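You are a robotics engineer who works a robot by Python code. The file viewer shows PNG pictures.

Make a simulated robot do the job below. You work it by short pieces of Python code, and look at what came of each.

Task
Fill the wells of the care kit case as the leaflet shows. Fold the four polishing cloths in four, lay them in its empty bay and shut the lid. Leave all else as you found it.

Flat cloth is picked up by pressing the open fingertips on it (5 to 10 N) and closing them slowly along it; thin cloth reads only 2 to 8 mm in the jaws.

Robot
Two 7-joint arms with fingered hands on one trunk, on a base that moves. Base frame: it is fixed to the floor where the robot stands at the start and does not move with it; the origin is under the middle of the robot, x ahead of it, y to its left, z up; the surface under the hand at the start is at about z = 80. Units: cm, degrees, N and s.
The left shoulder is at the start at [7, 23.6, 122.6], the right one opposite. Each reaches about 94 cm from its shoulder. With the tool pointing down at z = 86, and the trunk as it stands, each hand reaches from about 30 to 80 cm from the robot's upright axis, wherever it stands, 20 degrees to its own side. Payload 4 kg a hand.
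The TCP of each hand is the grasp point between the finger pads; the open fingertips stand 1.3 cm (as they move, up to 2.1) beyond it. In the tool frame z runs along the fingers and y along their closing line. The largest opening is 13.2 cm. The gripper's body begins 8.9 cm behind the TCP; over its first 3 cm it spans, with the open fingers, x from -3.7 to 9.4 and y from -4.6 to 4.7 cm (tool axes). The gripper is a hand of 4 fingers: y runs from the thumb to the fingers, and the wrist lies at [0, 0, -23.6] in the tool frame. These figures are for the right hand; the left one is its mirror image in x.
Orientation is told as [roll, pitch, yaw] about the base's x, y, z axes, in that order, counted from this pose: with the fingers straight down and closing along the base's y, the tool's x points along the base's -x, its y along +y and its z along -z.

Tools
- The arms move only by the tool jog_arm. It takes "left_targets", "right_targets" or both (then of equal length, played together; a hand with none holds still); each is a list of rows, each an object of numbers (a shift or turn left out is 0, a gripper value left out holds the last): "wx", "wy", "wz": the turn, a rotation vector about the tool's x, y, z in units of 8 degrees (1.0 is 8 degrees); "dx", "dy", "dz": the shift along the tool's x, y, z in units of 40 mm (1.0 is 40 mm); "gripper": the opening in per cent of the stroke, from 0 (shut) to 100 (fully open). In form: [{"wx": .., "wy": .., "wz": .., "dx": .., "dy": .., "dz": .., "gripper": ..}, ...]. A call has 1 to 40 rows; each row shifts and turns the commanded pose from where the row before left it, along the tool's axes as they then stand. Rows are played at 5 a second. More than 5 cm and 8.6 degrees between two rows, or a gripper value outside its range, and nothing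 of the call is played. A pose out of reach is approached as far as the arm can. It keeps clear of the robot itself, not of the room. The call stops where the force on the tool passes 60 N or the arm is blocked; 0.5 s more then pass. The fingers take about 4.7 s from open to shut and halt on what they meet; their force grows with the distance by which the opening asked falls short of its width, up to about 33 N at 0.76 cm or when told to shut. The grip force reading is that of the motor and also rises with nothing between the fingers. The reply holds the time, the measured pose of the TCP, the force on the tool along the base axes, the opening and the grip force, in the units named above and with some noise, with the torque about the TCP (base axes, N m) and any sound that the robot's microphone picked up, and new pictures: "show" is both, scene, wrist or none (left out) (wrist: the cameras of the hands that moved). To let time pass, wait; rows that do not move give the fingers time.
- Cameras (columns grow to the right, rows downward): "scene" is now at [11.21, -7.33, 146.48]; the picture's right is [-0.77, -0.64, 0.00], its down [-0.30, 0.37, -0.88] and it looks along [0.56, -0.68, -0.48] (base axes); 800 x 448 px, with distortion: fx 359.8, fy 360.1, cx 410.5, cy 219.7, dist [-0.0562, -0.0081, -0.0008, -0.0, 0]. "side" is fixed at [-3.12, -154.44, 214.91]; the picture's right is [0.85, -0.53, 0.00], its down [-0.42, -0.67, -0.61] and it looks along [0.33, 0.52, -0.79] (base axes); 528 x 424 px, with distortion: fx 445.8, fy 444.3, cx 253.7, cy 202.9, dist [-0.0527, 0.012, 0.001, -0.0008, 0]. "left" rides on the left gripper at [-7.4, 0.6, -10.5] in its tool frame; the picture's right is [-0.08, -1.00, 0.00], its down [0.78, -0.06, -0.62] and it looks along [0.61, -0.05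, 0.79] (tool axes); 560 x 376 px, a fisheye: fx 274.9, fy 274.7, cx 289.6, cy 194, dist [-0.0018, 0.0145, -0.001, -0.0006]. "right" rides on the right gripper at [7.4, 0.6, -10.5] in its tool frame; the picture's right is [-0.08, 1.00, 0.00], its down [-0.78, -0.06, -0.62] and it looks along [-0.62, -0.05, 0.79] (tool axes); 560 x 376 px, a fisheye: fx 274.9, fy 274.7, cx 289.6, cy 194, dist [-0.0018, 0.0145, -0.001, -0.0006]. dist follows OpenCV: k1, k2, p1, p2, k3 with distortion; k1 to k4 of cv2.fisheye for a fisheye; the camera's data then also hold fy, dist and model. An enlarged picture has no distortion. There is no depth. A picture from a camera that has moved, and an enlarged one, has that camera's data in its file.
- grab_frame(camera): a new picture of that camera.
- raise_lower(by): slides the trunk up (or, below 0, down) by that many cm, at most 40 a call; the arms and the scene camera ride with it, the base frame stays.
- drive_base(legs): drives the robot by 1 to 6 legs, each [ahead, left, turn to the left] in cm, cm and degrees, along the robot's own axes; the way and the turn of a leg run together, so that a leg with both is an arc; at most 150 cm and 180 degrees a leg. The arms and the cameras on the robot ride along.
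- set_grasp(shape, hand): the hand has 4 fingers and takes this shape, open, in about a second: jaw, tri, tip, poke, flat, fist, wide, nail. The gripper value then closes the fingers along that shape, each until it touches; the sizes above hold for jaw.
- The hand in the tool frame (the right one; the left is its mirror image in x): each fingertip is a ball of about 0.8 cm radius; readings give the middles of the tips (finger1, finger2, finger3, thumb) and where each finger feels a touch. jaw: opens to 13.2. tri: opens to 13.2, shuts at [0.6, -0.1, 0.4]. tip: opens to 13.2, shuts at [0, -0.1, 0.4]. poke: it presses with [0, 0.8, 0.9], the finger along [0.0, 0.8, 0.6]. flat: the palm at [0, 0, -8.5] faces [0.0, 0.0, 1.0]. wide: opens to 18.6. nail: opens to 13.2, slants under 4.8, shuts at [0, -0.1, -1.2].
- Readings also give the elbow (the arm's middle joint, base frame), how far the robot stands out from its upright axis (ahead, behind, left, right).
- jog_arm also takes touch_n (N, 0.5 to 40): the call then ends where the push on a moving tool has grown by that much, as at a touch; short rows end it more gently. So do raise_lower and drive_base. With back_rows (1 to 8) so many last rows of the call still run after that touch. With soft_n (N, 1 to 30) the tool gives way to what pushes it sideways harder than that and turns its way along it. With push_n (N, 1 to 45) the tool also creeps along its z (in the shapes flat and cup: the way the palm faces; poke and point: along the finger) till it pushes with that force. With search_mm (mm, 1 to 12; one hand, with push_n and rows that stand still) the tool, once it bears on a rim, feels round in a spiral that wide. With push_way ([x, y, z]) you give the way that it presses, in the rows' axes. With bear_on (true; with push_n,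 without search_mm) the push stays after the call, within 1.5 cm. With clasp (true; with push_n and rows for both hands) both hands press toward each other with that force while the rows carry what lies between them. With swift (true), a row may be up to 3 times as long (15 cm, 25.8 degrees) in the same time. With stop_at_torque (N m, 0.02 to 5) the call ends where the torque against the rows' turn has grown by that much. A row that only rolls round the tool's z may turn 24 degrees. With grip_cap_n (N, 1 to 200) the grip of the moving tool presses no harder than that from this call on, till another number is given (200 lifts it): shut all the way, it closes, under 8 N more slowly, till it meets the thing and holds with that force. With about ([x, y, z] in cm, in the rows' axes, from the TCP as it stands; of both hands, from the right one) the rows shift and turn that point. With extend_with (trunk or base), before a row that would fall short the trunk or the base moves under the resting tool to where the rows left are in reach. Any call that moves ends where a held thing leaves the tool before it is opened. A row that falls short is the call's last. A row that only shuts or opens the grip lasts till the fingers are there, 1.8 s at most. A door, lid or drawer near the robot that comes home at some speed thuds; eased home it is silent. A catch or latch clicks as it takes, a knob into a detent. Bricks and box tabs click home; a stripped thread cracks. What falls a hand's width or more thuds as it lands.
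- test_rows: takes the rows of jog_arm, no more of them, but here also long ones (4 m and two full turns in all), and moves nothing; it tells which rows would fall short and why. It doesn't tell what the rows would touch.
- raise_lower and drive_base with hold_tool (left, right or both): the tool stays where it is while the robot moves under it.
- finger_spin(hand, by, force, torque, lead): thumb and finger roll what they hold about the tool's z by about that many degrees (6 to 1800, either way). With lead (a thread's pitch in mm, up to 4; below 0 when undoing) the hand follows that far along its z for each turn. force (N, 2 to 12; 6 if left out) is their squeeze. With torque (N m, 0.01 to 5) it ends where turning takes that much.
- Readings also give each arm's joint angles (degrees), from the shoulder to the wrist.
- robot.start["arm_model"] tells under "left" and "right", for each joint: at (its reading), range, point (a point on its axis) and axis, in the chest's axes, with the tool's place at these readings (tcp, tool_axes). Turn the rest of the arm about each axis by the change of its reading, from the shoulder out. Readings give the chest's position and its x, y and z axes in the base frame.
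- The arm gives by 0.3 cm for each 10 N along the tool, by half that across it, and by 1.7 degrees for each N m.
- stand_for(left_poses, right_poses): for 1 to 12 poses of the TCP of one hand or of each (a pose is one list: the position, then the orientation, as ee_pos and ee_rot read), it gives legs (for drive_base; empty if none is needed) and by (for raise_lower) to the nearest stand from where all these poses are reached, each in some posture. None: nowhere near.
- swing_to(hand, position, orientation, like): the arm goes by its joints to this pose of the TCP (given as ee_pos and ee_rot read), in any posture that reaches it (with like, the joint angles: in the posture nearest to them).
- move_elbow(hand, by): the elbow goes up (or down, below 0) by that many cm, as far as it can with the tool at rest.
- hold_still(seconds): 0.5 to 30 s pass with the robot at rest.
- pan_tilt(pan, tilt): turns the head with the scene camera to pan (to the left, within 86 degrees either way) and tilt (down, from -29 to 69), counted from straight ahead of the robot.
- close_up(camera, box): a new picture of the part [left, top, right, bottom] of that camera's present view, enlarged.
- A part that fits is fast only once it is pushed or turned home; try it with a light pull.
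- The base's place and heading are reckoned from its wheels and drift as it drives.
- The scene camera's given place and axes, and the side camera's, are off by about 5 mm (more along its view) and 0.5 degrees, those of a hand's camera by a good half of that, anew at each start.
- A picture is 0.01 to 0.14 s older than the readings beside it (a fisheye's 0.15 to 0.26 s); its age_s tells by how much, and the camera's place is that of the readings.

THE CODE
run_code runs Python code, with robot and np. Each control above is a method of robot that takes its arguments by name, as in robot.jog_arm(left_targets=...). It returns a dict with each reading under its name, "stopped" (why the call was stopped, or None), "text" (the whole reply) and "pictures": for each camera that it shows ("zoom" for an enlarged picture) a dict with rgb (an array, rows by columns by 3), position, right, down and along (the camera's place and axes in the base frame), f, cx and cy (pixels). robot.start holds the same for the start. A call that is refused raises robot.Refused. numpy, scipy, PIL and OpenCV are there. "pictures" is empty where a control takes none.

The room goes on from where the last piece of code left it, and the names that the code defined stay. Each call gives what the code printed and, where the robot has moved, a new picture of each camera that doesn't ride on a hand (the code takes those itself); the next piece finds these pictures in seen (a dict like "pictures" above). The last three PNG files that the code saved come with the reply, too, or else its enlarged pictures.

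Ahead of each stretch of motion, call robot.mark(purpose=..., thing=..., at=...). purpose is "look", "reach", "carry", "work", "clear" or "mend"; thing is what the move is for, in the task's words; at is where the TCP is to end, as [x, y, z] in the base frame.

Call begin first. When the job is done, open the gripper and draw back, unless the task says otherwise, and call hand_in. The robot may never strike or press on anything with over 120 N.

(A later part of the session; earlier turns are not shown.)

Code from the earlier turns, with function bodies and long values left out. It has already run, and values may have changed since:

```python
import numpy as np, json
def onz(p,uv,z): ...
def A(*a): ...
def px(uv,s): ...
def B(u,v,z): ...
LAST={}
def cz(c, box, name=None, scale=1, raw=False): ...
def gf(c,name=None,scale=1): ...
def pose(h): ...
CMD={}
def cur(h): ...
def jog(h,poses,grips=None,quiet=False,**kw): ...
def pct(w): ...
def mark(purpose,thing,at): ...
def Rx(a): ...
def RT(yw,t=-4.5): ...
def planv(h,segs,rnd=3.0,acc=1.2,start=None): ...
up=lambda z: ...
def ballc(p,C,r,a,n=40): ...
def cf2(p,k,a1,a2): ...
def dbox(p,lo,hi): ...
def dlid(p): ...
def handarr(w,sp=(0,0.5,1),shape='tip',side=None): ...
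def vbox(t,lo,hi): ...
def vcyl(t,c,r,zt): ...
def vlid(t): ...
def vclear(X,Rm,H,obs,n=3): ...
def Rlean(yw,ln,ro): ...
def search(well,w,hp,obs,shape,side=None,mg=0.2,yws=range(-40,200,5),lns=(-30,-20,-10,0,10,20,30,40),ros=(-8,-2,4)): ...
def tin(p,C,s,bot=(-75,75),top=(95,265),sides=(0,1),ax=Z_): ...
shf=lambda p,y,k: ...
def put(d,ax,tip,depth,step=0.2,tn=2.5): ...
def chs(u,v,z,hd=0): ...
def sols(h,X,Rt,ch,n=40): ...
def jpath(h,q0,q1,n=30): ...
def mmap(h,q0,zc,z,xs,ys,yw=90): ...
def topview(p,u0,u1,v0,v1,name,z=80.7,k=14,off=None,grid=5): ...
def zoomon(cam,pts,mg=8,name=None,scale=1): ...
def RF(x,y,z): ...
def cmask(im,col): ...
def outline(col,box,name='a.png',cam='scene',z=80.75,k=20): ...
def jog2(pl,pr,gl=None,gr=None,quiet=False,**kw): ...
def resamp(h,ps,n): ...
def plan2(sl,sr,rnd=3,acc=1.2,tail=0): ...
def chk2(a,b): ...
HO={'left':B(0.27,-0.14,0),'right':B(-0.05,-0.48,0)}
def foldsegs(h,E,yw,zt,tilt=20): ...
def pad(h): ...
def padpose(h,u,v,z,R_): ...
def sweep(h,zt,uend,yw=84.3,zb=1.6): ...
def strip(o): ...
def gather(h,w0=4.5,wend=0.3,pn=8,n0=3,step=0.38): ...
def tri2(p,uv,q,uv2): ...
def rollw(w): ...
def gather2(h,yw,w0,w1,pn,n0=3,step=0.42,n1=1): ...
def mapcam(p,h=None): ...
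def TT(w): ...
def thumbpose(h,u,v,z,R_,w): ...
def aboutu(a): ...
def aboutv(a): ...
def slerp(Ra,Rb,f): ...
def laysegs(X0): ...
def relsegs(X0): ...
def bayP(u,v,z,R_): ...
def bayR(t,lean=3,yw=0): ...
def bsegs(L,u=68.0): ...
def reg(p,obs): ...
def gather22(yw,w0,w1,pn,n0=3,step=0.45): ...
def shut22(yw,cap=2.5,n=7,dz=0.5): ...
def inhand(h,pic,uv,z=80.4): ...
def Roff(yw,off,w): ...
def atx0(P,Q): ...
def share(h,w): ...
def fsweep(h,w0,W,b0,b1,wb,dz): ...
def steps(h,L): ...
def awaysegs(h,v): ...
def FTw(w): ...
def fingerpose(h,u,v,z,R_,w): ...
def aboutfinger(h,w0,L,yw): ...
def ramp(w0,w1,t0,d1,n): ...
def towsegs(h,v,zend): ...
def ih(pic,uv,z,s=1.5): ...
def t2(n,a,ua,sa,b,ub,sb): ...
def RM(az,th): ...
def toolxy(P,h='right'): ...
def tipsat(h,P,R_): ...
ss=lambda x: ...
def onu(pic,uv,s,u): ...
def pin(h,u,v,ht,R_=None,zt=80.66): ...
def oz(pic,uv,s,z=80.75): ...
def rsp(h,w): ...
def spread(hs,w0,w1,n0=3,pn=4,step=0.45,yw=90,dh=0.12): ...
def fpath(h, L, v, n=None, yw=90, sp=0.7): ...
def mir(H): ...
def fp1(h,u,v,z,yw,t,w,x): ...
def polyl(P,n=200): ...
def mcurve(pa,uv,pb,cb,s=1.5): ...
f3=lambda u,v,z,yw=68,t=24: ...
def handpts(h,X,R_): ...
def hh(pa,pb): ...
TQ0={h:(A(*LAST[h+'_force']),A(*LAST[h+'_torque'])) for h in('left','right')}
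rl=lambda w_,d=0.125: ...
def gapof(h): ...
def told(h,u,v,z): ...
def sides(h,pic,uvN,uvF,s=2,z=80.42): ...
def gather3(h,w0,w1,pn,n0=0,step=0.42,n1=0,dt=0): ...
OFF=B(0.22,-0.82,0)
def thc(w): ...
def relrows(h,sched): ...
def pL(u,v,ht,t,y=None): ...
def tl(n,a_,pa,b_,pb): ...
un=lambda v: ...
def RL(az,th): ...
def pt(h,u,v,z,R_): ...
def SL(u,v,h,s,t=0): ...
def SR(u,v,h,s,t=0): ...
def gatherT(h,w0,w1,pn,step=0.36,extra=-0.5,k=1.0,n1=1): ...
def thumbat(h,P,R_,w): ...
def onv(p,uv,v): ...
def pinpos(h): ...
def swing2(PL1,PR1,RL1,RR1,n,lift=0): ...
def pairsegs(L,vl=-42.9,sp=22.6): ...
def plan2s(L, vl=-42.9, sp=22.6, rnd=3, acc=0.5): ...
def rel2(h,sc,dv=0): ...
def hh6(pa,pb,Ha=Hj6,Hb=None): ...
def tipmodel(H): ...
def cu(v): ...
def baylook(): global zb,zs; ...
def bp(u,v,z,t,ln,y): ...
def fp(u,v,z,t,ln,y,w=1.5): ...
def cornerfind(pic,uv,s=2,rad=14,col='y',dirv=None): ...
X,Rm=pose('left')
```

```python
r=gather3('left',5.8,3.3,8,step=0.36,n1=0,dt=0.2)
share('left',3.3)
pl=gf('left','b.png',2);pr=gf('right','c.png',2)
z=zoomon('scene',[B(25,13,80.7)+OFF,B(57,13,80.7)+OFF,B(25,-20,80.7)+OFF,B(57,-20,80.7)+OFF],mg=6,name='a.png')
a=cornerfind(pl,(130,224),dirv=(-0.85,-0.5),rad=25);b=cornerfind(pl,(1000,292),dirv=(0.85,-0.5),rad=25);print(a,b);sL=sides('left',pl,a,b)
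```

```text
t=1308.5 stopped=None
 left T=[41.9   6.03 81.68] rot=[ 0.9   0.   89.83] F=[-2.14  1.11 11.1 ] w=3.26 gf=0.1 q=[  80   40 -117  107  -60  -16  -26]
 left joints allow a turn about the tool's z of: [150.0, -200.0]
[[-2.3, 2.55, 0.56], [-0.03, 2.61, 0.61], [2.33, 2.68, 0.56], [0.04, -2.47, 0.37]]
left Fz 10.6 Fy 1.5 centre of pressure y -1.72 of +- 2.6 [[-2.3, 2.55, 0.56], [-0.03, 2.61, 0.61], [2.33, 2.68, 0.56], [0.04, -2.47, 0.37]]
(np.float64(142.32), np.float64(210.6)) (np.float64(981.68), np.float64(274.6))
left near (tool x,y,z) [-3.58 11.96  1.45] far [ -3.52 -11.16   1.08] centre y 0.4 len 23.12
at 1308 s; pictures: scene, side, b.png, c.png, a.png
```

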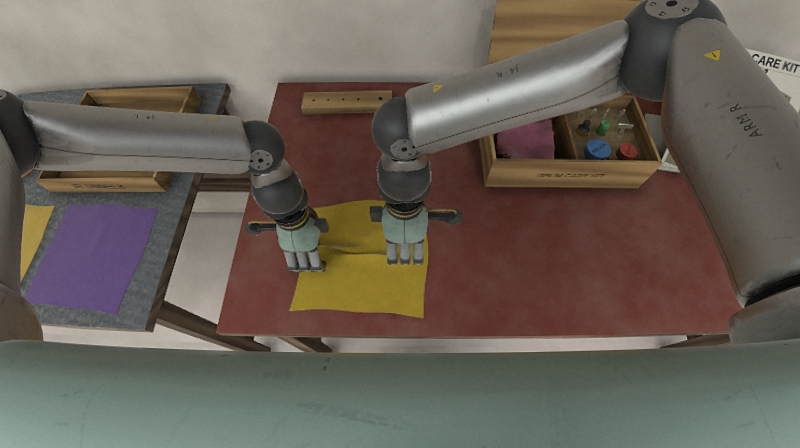

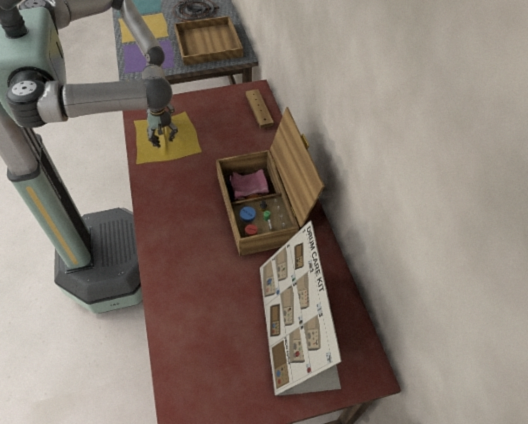

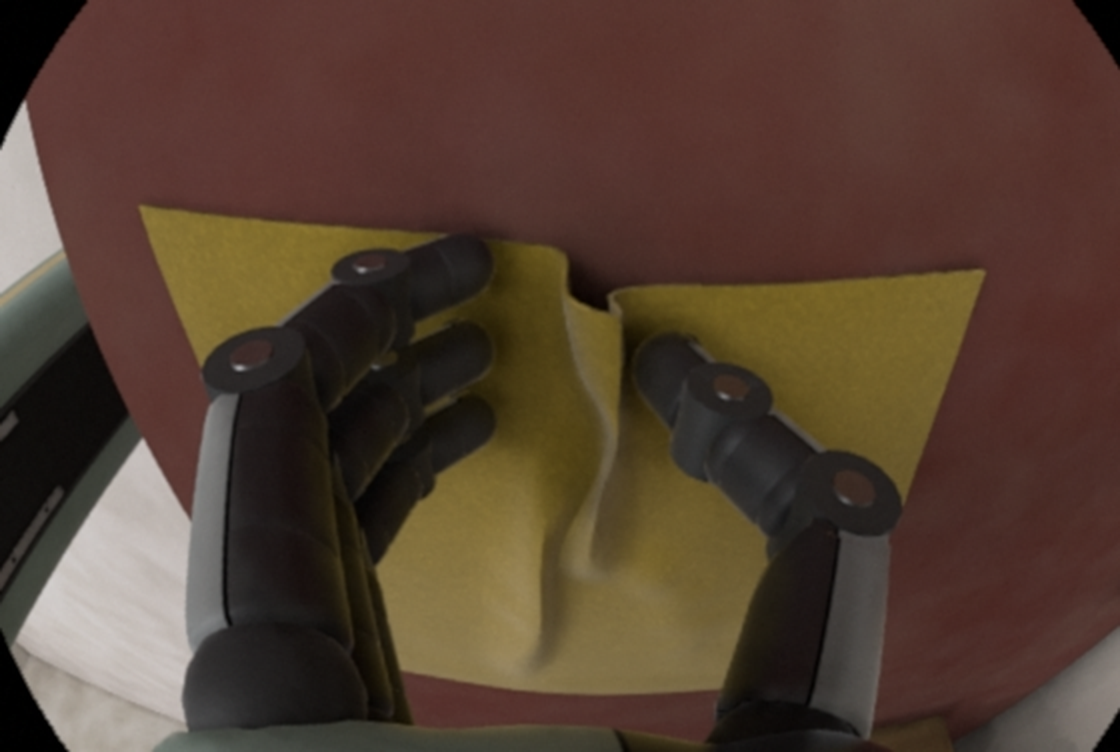

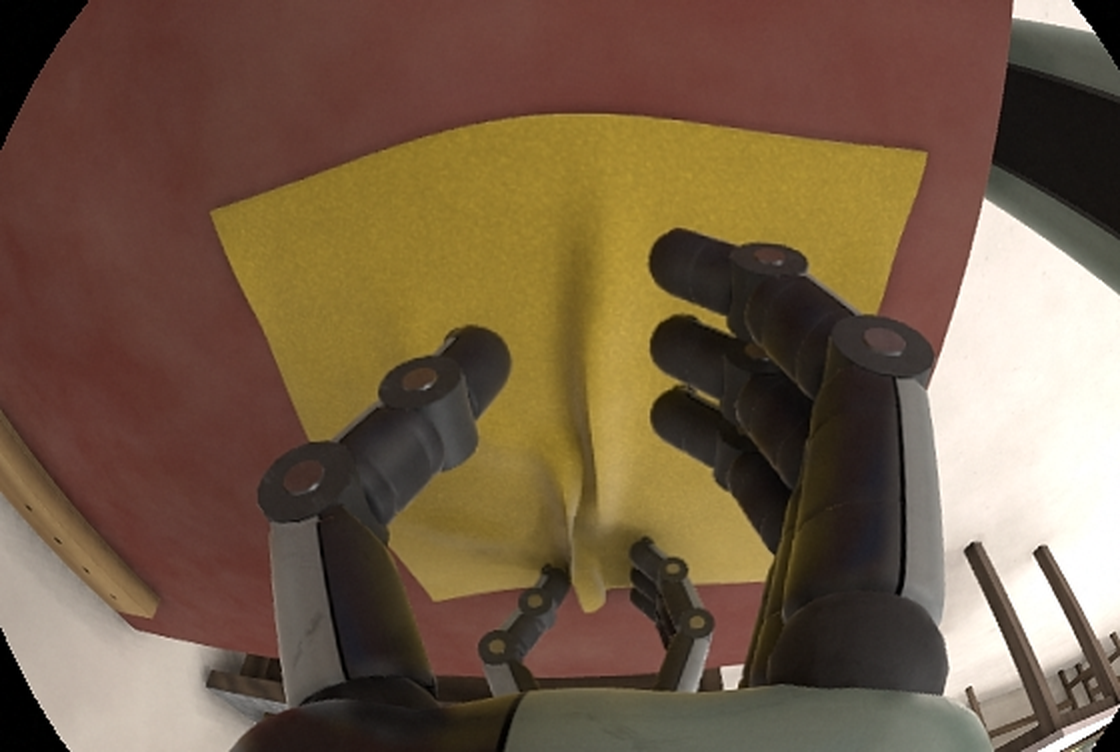

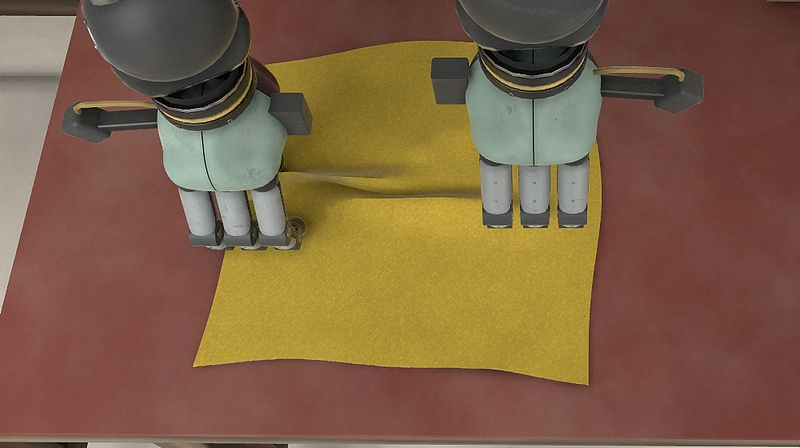

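```python
CMD.pop('left',None)
r=gather3('left',3.3,0.6,6.5,step=0.36,n1=1,dt=0.5)
print(gapof('left'))
pl=gf('left','b.png',2);pr=gf('right','c.png',2)
z=zoomon('scene',[B(25,13,80.7)+OFF,B(57,13,80.7)+OFF,B(25,-20,80.7)+OFF,B(57,-20,80.7)+OFF],mg=6,name='a.png')
a=cornerfind(pl,(165,200),dirv=(-0.85,-0.5),rad=28);b=cornerfind(pl,(960,262),dirv=(0.85,-0.5),rad=28);print(a,b);sL=sides('left',pl,a,b)
```

```text
t=1310.8 stopped=None
 left T=[41.89  6.11 81.58] rot=[ 2.4   0.2  89.93] F=[0.03 0.22 6.1 ] w=0.42 gf=3.5 q=[  80   40 -117  106  -60  -14  -26]
 left joints allow a turn about the tool's z of: [150.0, -200.0]
[[-2.33, 0.71, 0.24], [0.08, 1.21, 0.48], [2.3, 0.58, 0.4], [0.0, -0.58, 0.06]]
0.24
(np.float64(164.32), np.float64(196.6)) (np.float64(949.68), np.float64(268.6))
left near (tool x,y,z) [-3.89 11.12  1.61] far [-3.63 -9.62  0.75] centre y 0.75 len 20.76
at 1311 s; pictures: scene, side, b.png, c.png, a.png
```

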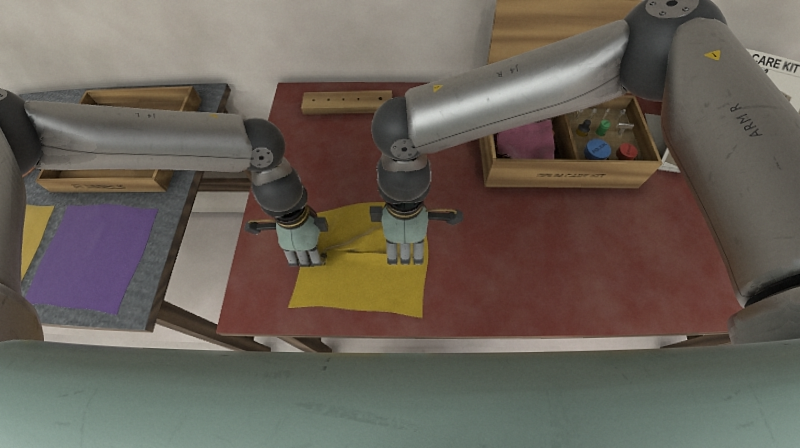

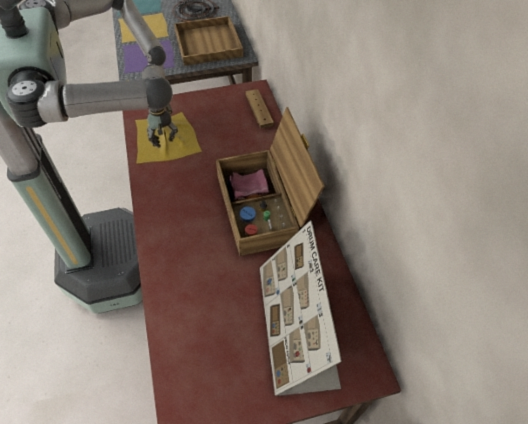

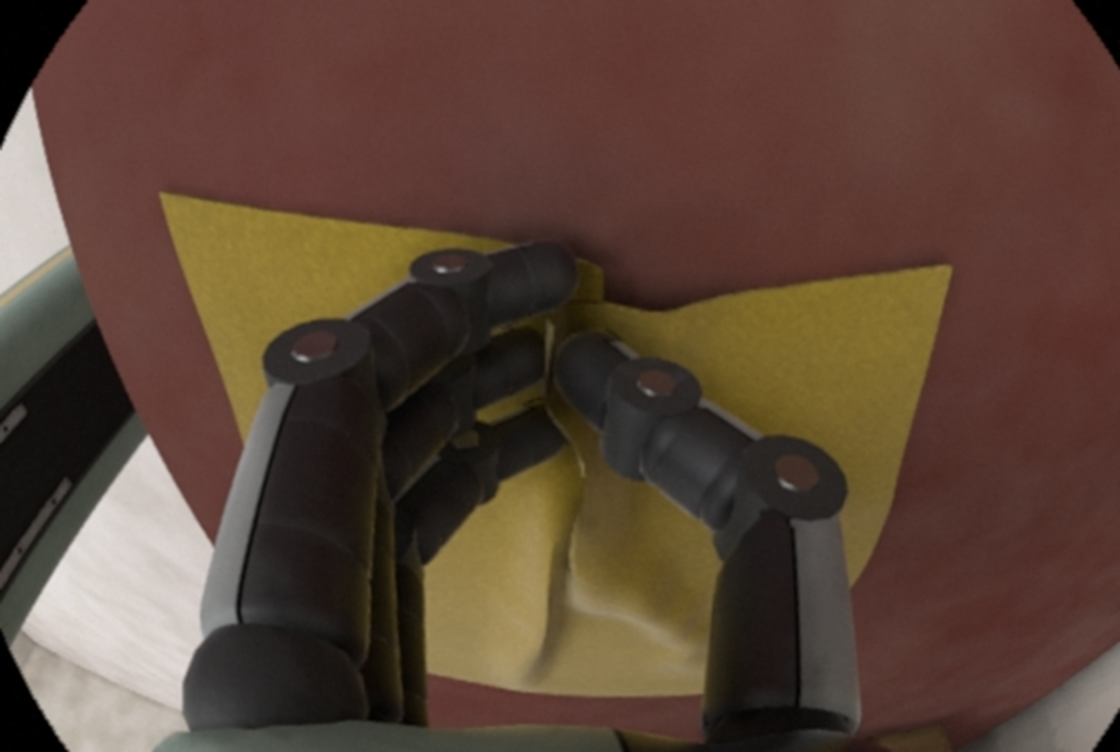

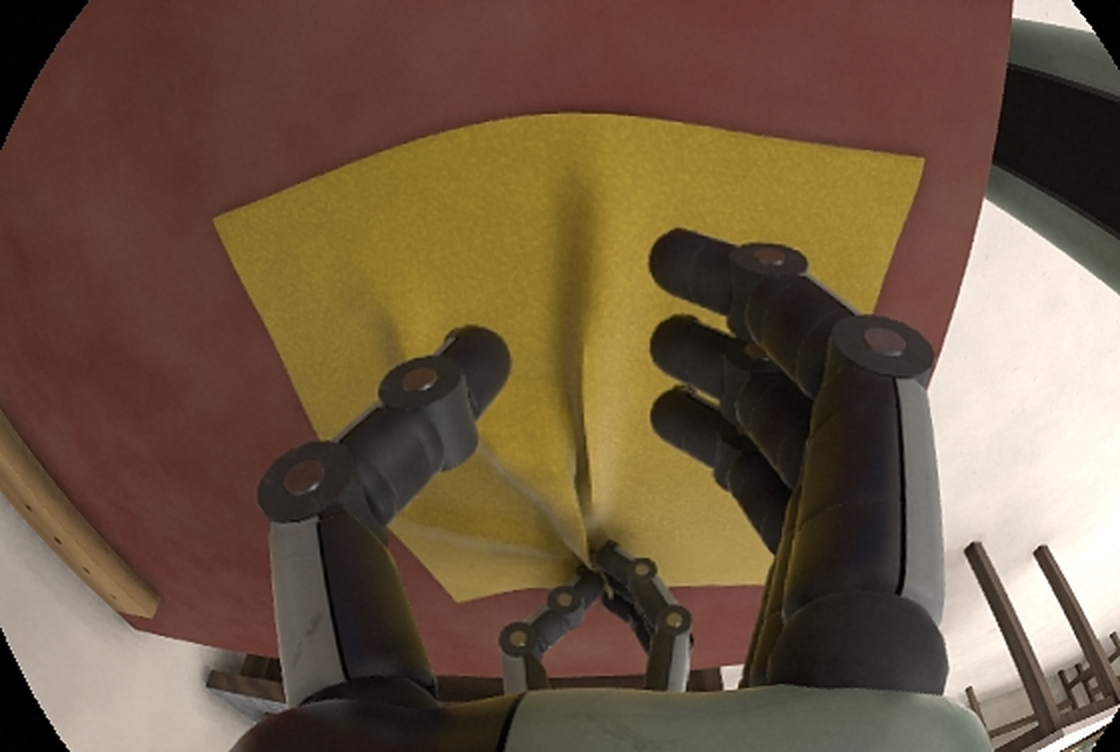

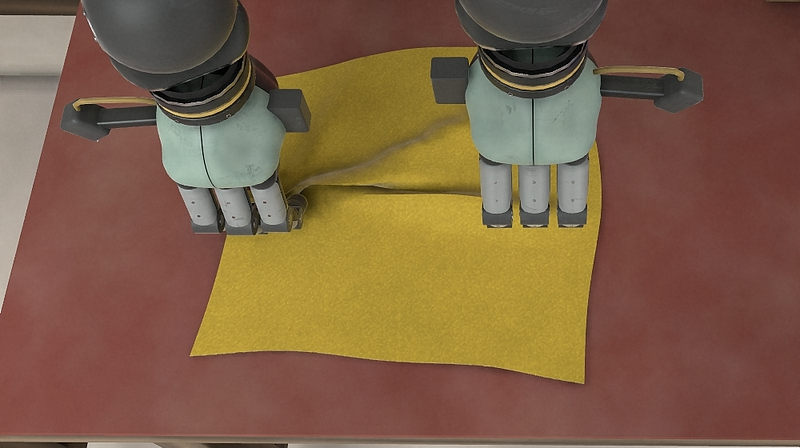

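```python
z1=cz('left',[230,100,370,300],'a.png',1)
z2=cz('right',[255,240,345,320],'b.png',1)
X,Rm=pose('left')
z3=zoomon('side',[X+B(-8,6,-1),X+B(8,6,-1),X+B(-8,-12,-1),X+B(8,-12,3),X+up(6)],mg=2,name='c.png',scale=2)
```

```text
at 1311 s; pictures: a.png, b.png, c.png
```

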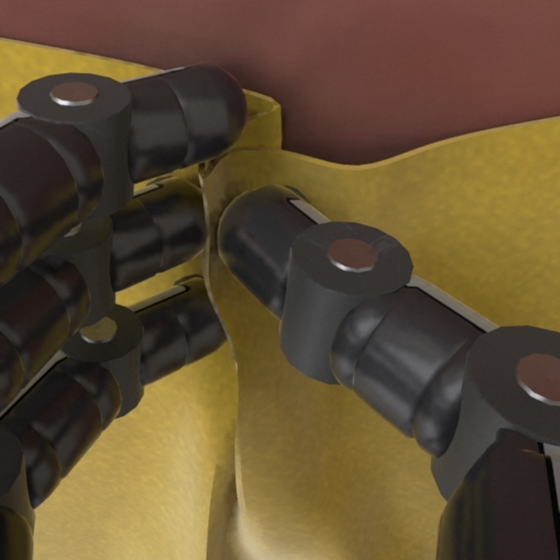

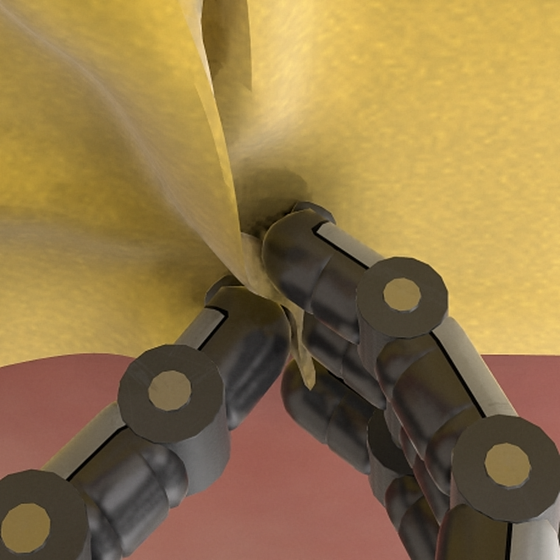

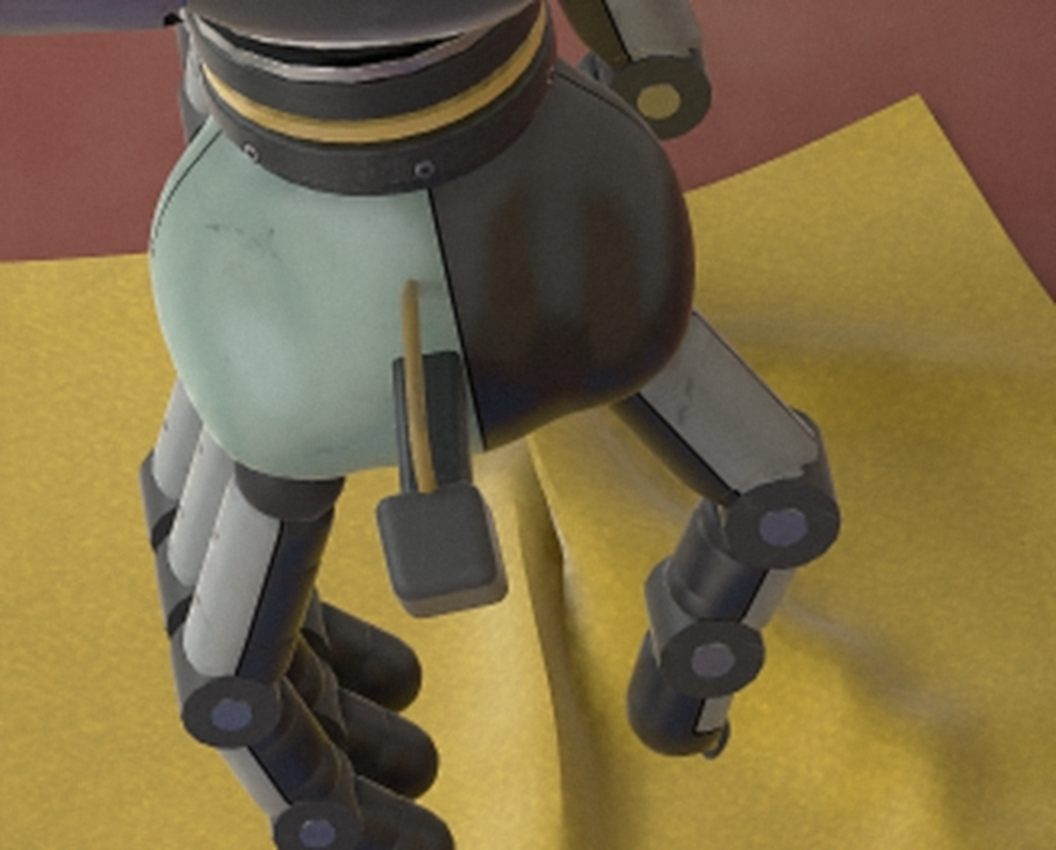

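```python
Xt,Rm=pose('left')
def tri_tool(a,ua,b,ub,ha='left',hb='right'):
    qa=dict(a);qb=dict(b)
    qb['position']=np.array(b['position'])-(HO[hb]-HO[ha] if hb else -HO[ha]+up(.35))
    P,e=tri2(qa,px(ua,1),qb,px(ub,1));return (Rm.T@(P-Xt)).round(2),round(e,2)
print('apex end',tri_tool(z1,(203,165),z2,(311,388)))
for n,uv in dict(tuck=(280,100),tuck2=(281,148),hump=(360,165),faredge=(558,118),nearedge=(2,38)).items():
    print(n,(Rm.T@(onz(z1,px(uv,1),80.42)-Xt)).round(2))
for zz in (0,-0.5,-1,-1.5):
    print(zz,(Rm.T@(onz(z1,px((203,165),1),Xt[2]-zz)-Xt)).round(2))
pr=gf('right');a=cornerfind(pr,(924,158),dirv=(0.85,-0.5));b=cornerfind(pr,(214,218),dirv=(-0.9,-0.3));sR=sides('right',pr,a,b)
Xr,Rr=pose('right')
for n,uv in dict(mid=(575,113),ridge0=(590,190),ridge1=(592,300),ridge2=(587,400)).items(): print(n,(Rr.T@(onz(pr,px(uv,2),80.42+(0.6 if n!='mid' else 0))-Xr)).round(2))
```

```text
apex end (array([-1.64,  0.6 , -0.23]), np.float64(0.05))
tuck [-2.26 -0.66  1.13]
tuck2 [-1.31 -0.78  1.12]
hump [-1.11 -2.28  1.06]
faredge [-2.41 -5.54  0.92]
nearedge [-2.91  4.11  1.32]
0 [-1.5   0.61  0.02]
-0.5 [-1.8   0.59 -0.48]
-1 [-2.1   0.58 -0.98]
-1.5 [-2.39  0.57 -1.49]
right near (tool x,y,z) [ 3.26 12.85  7.01] far [  3.43 -13.97   7.15] centre y -0.56 len 26.82
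mid [4.9  0.34 7.08]
ridge0 [2.4  0.59 6.47]
ridge1 [-1.7   0.34  6.47]
ridge2 [-6.28 -0.22  6.46]
at 1311 s; pictures: none, as the robot has not moved
```

```python
X,Rm=pose('right');CMD.pop('right',None);XR=X+Rm@A(1.6,-0.1,0);XR[2]=82.5
RRy=RT(90,-1.0)
mark('reach','yellow polishing cloth',XR-up(.7))
ps=planv('right',[(XR,RRy,1.4)],acc=0.7)+[(XR,RRy)]*2
r=jog('right',ps,[pct(5.0)]+[None]*(len(ps)-1),grip_cap_n=200)
TQ0['right']=(A(*LAST['right_force']),A(*LAST['right_torque']))
pr=gf('right','c.png',2)
```

```text
t=1312.8 stopped=None
 right T=[ 41.32 -15.02  82.48] rot=[ 0.9   0.2  90.23] F=[ 0.48  0.15 -0.1 ] w=4.9 gf=0.1 q=[  83    7 -119   96  -61   -9   -2]
 right joints allow a turn about the tool's z of: [180.0, -180.0]
at 1313 s; pictures: scene, side, c.png
```

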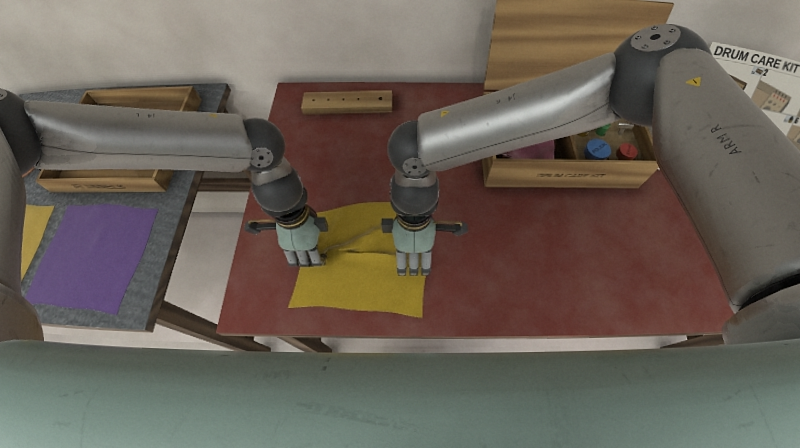

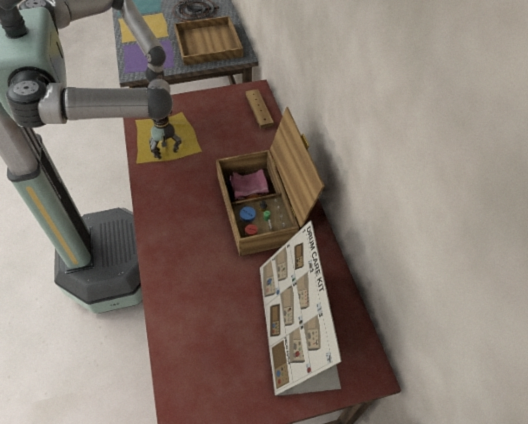

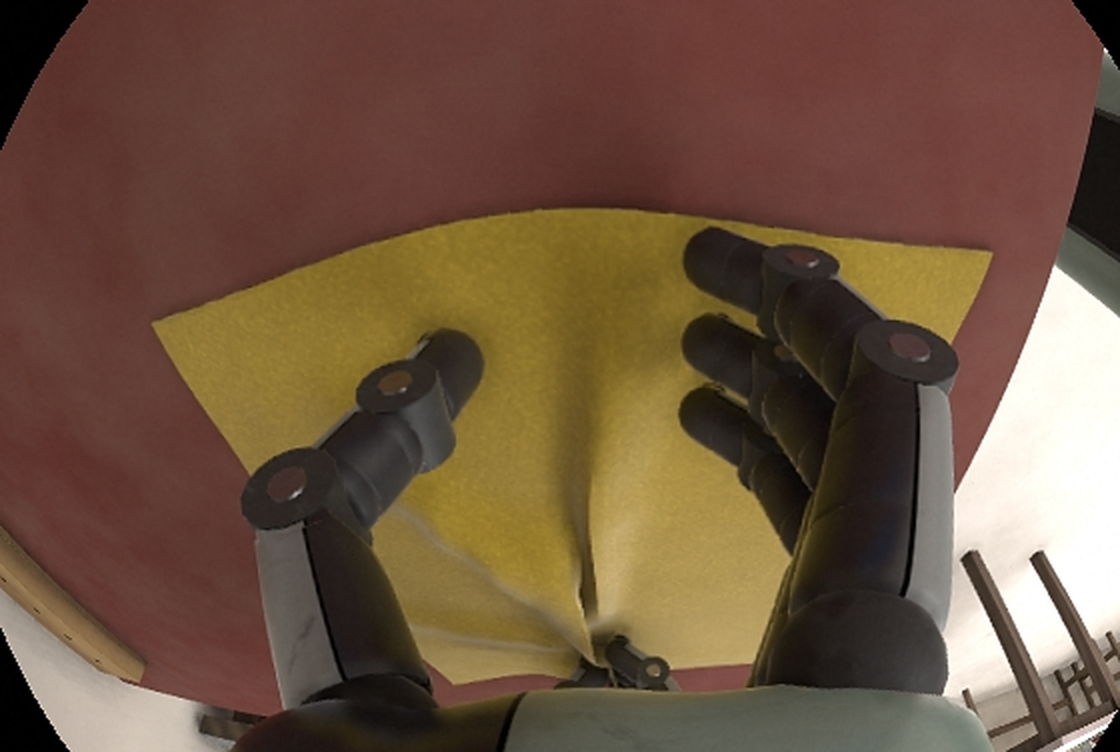

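```python
a=cornerfind(pr,(992,253),dirv=(0.85,-0.5));b=cornerfind(pr,(153,323),dirv=(-0.9,-0.3));sR=sides('right',pr,a,b)
Xr,Rr=pose('right')
for n,uv in dict(mid=(575,208),ridge0=(610,280),ridge1=(600,380),ridge2=(592,480)).items(): print(n,(Rr.T@(onz(pr,px(uv,2),80.42+(0.5 if n!='mid' else 0))-Xr)).round(2))
X,Rm=cur('right')
mark('work','yellow polishing cloth',X-up(.7))
r=jog('right',[(X-up(0.4),Rm)]+[(X-up(0.5),Rm)]*4,push_n=7,bear_on=True)
share('right',5.0)
```

```text
right near (tool x,y,z) [ 1.7  12.9   2.27] far [  1.86 -13.76   1.85] centre y -0.43 len 26.66
mid [3.35 0.21 2.08]
ridge0 [1.53 0.93 1.58]
ridge1 [-1.58  0.47  1.56]
ridge2 [-5.69 -0.06  1.54]
t=1314.3 stopped=None
 right T=[ 41.25 -14.98  81.62] rot=[ 0.6   0.   89.93] F=[-0.13 -0.25  5.6 ] w=4.99 gf=0.0 q=[  82    7 -119   95  -60  -10   -3]
 right joints allow a turn about the tool's z of: [180.0, -180.0]
right Fz 5.7 Fy 0.7 centre of pressure y -3.77 of +- 3.5 [[2.32, 3.31, 0.53], [0.05, 3.28, 0.49], [-2.36, 3.27, 0.47], [0.0, -3.39, 0.29]]
at 1314 s; pictures: scene, side
```

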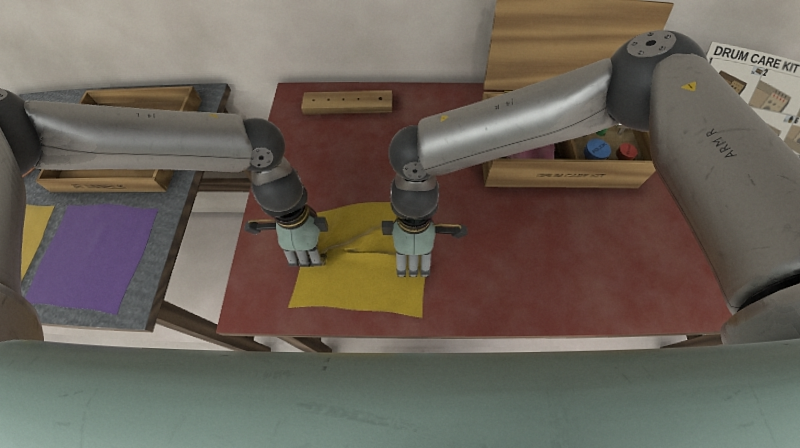

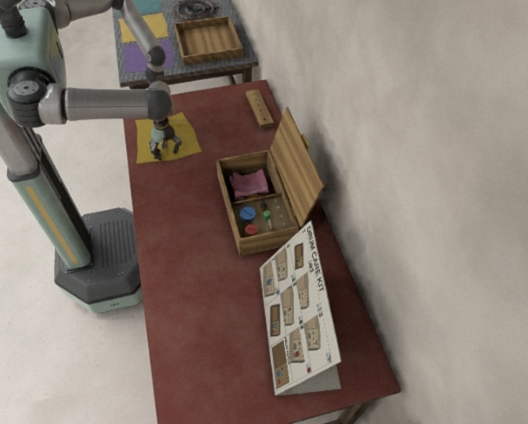

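```python
X,Rm=pose('right');CMD.pop('right',None)
r=jog('right',[(X,Rm@Rx(1.0))]*3,push_n=7,bear_on=True)
share('right',5.0)
```

```text
t=1315.4 stopped=None
 right T=[ 41.28 -14.99  81.62] rot=[ 0.    0.   90.03] F=[-0.98 -0.21  7.  ] w=5.06 gf=0.1 q=[  82    7 -119   95  -60  -11   -2]
 right joints allow a turn about the tool's z of: [180.0, -180.0]
right Fz 7.1 Fy 1.5 centre of pressure y -0.05 of +- 3.5 [[2.32, 3.31, 0.53], [0.05, 3.28, 0.49], [-2.36, 3.27, 0.47], [0.04, -3.46, 0.43]]
at 1315 s; pictures: scene, side
```

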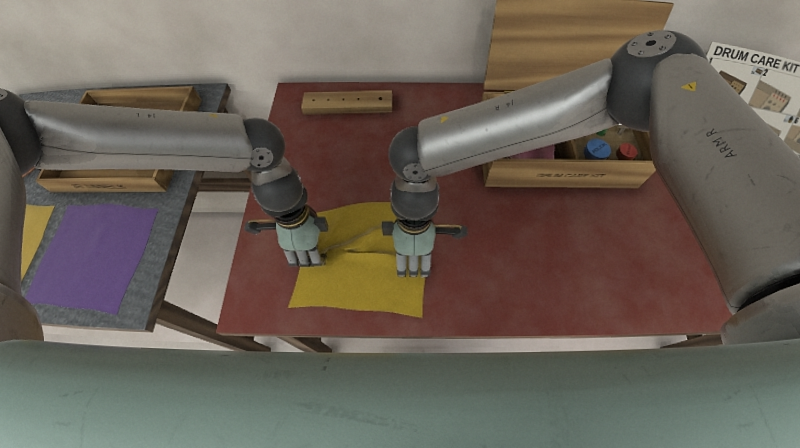

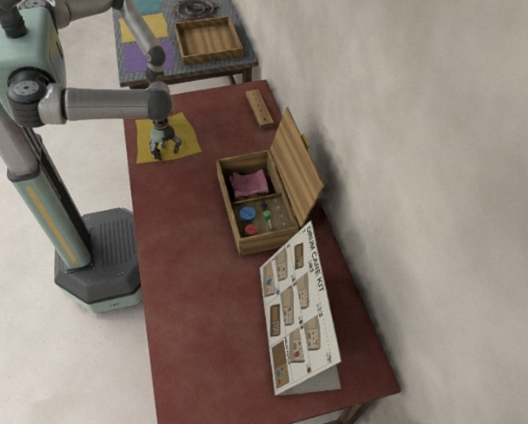

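```python
r=gather3('right',5.0,2.3,7,step=0.36,n1=0,dt=0.1)
share('right',2.3)
pr=gf('right','c.png',2)
z=zoomon('scene',[B(25,13,80.7)+OFF,B(57,13,80.7)+OFF,B(25,-20,80.7)+OFF,B(57,-20,80.7)+OFF],mg=6,name='a.png')
z2=cz('right',[220,80,360,280],'b.png',1)
```

```text
t=1318.3 stopped=stopped in row 8 (right hand): the held thing left the tool; the commanded pose is now the measured one
 right T=[ 41.28 -14.96  81.58] rot=[ 0.6  -0.1  90.03] F=[1.04 0.02 7.2 ] w=2.34 gf=0.1 q=[  82    7 -119   95  -60  -10   -3]
 right_touch: [-, -, -, [0.07, -2.31, 1.4]]
 right joints allow a turn about the tool's z of: [180.0, -180.0]
 stopped in row 8 (right hand): the held thing left the tool; the commanded pose is now the measured one
[[2.29, 1.81, 0.44], [0.05, 1.99, 0.53], [-2.35, 1.96, 0.47], [-0.07, -2.03, 0.28]]
right Fz 7.3 Fy -0.5 centre of pressure y 0.61 of +- 2.1 [[2.29, 1.81, 0.44], [0.05, 1.99, 0.53], [-2.35, 1.96, 0.47], [-0.07, -2.03, 0.28]]
at 1318 s; pictures: scene, side, c.png, a.png, b.png
```

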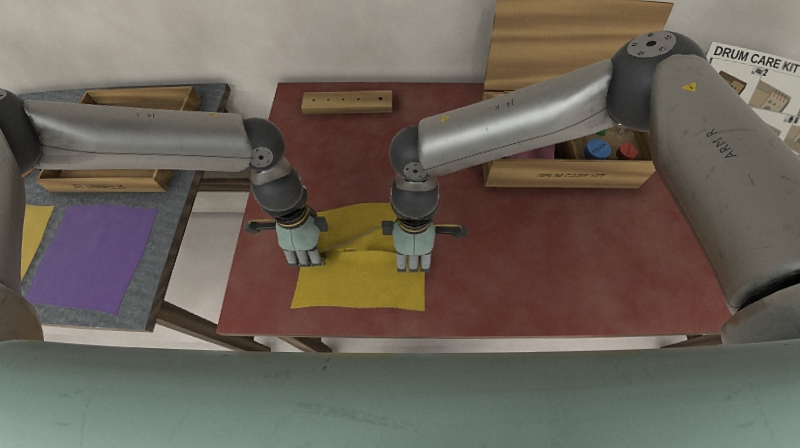

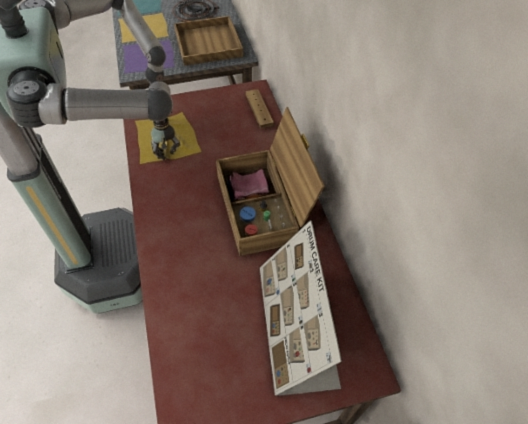

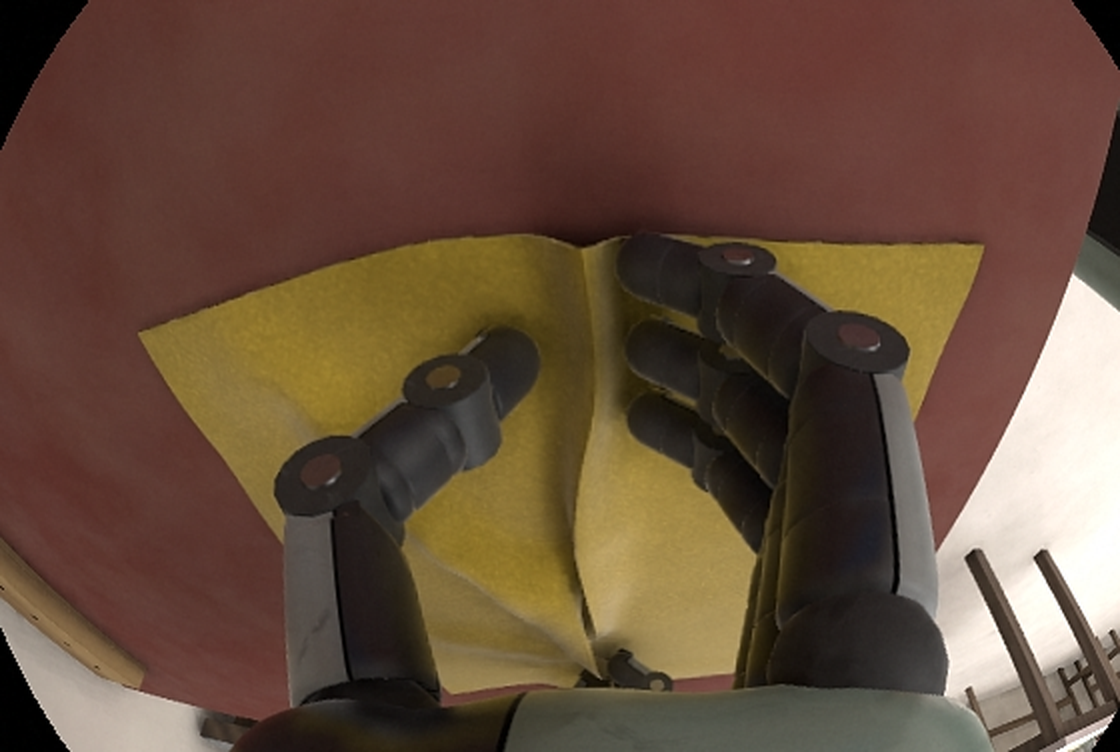

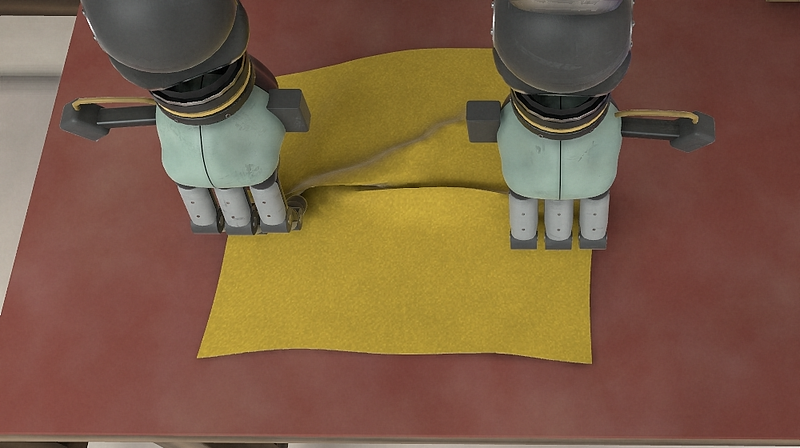

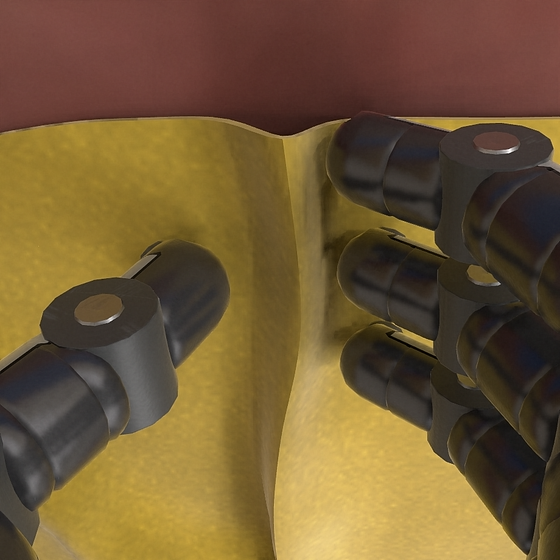

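```python
a=cornerfind(pr,(984,245),dirv=(0.85,-0.5));b=cornerfind(pr,(138,332),dirv=(-0.9,-0.3));sR=sides('right',pr,a,b)
Xr,Rr=pose('right')
for n,uv in dict(crest_edge=(286,136),base_far=(215,117),base_near=(345,120),crest_mid=(299,290)).items():
    print(n,[(Rr.T@(onz(z2,px(uv,1),80.42+h)-Xr)).round(2) for h in (0,0.7,1.4)])
z3=zoomon('side',[Xr+B(-8,8,-1),Xr+B(8,8,-1),Xr+B(-8,-6,-1),Xr+B(8,-6,3),Xr+up(5)],mg=2,name='c.png',scale=2)
```

```text
right near (tool x,y,z) [ 2.32 11.58  1.28] far [  2.02 -13.68   1.01] centre y -1.05 len 25.26
crest_edge [array([2.62, 0.37, 1.16]), array([2.93, 0.39, 0.46]), array([ 3.23,  0.4 , -0.24])]
base_far [array([ 3.09, -0.82,  1.15]), array([ 3.36, -0.74,  0.45]), array([ 3.64, -0.65, -0.25])]
base_near [array([2.82, 1.42, 1.17]), array([3.11, 1.37, 0.47]), array([ 3.4 ,  1.33, -0.23])]
crest_mid [array([-0.72,  0.36,  1.17]), array([-0.22,  0.38,  0.46]), array([ 0.28,  0.39, -0.24])]
at 1318 s; pictures: c.png
```

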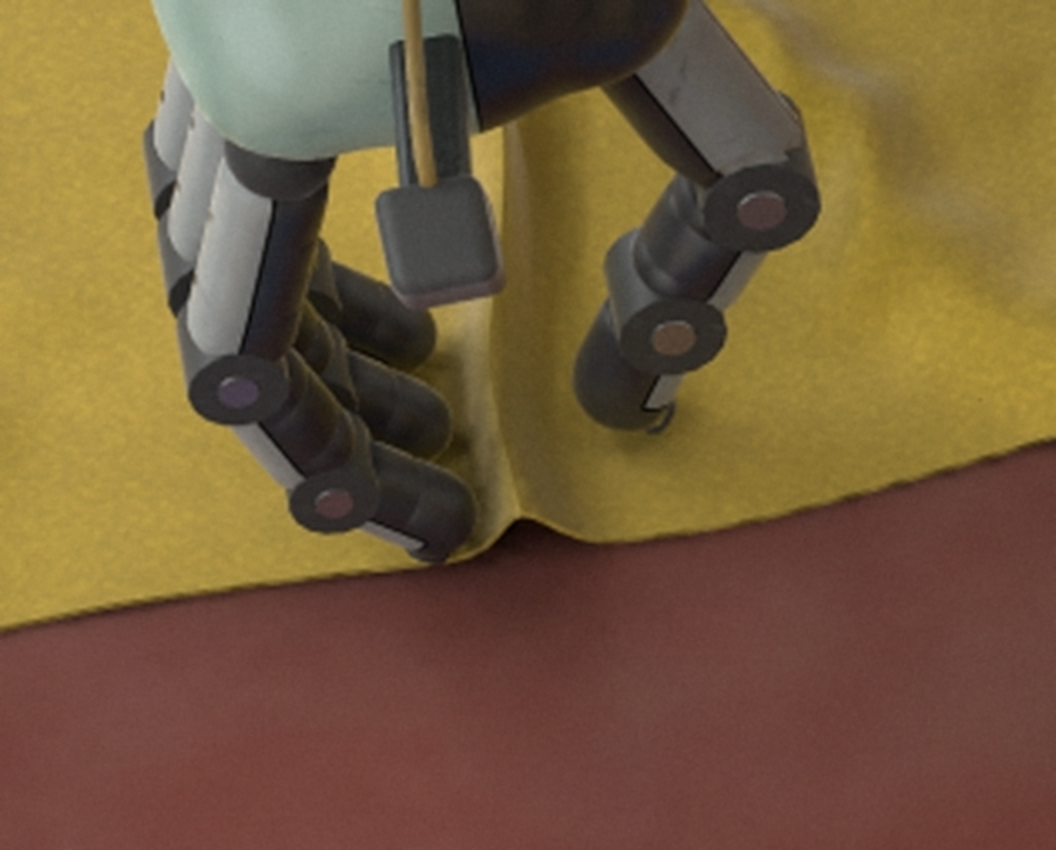

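```python
CMD.clear()
Xl,Rl=pose('left');Xr,Rr=pose('right');ey=Rr[:,1].copy();ey[2]=0;ey=un(ey);RRy=RT(90,-0.2)
mark('mend','yellow polishing cloth',Xr-ey*1.5)
n=9;W=[2.3,2.3,2.8,3.3,3.8,4.3,4.8,5.3,5.3];H=[0.35,0.65,0.7,0.7,0.7,0.7,0.7,0.7,0.7]
pr_=[(Xr+up(h)-ey*max(0,(w-2.3))/2,RRy) for w,h in zip([2.3,2.3,2.3,2.8,3.3,3.8,4.3,4.8,5.3],H)]
pl_=[(Xl+up(min(0.6,0.3*(i+1))),Rl) for i in range(n)]
r=jog('left',pl_[:3],[0,None,None],grip_cap_n=5)
r=jog('right',pr_,[None,None]+[pct(w) for w in W[2:]],grip_cap_n=200)
print(gapof('left'))
TQ0['right']=(A(*LAST['right_force']),A(*LAST['right_torque']))
X,Rm=cur('right')
r=jog('right',[(X-up(0.35),Rm)]+[(X-up(0.5),Rm)]*3,push_n=7.5,bear_on=True)
share('right',5.3)
pr=gf('right','c.png',2);a=cornerfind(pr,(995,250),dirv=(0.85,-0.5),rad=22);b=cornerfind(pr,(158,330),dirv=(-0.9,-0.3),rad=22);sR=sides('right',pr,a,b)
```

```text
t=1319.2 stopped=None
 left T=[41.8   6.15 82.18] rot=[ 2.5   0.1  89.83] F=[-1.01  0.2   0.5 ] w=0.16 gf=4.6 q=[  80   40 -117  107  -61  -14  -26]
 right_touch: [-, -, -, [0.08, -2.28, 1.29]]
 left joints allow a turn about the tool's z of: [150.0, -200.0]
t=1321.7 stopped=None
 right T=[ 42.8  -15.02  82.02] rot=[ 0.2  -0.1  90.03] F=[ 0.23  0.28 -0.1 ] w=5.15 gf=0.0 q=[  82    7 -119   93  -61   -9   -4]
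 right joints allow a turn about the tool's z of: [180.0, -180.0]
0.18
t=1323.0 stopped=None
 right T=[ 42.83 -15.    81.62] rot=[ 0.2   0.   90.03] F=[-0.01 -0.63  6.3 ] w=5.28 gf=0.0 q=[  82    6 -119   92  -60   -9   -5]
 right joints allow a turn about the tool's z of: [190.0, -180.0]
right Fz 6.4 Fy 0.3 centre of pressure y 1.52 of +- 3.6 [[2.29, 3.53, 0.53], [0.02, 3.33, 0.53], [-2.33, 3.3, 0.52], [-0.07, -3.58, 0.25]]
right near (tool x,y,z) [ 2.26 13.26  1.25] far [  1.77 -12.56   1.16] centre y 0.35 len 25.82
at 1323 s; pictures: scene, side, c.png
```

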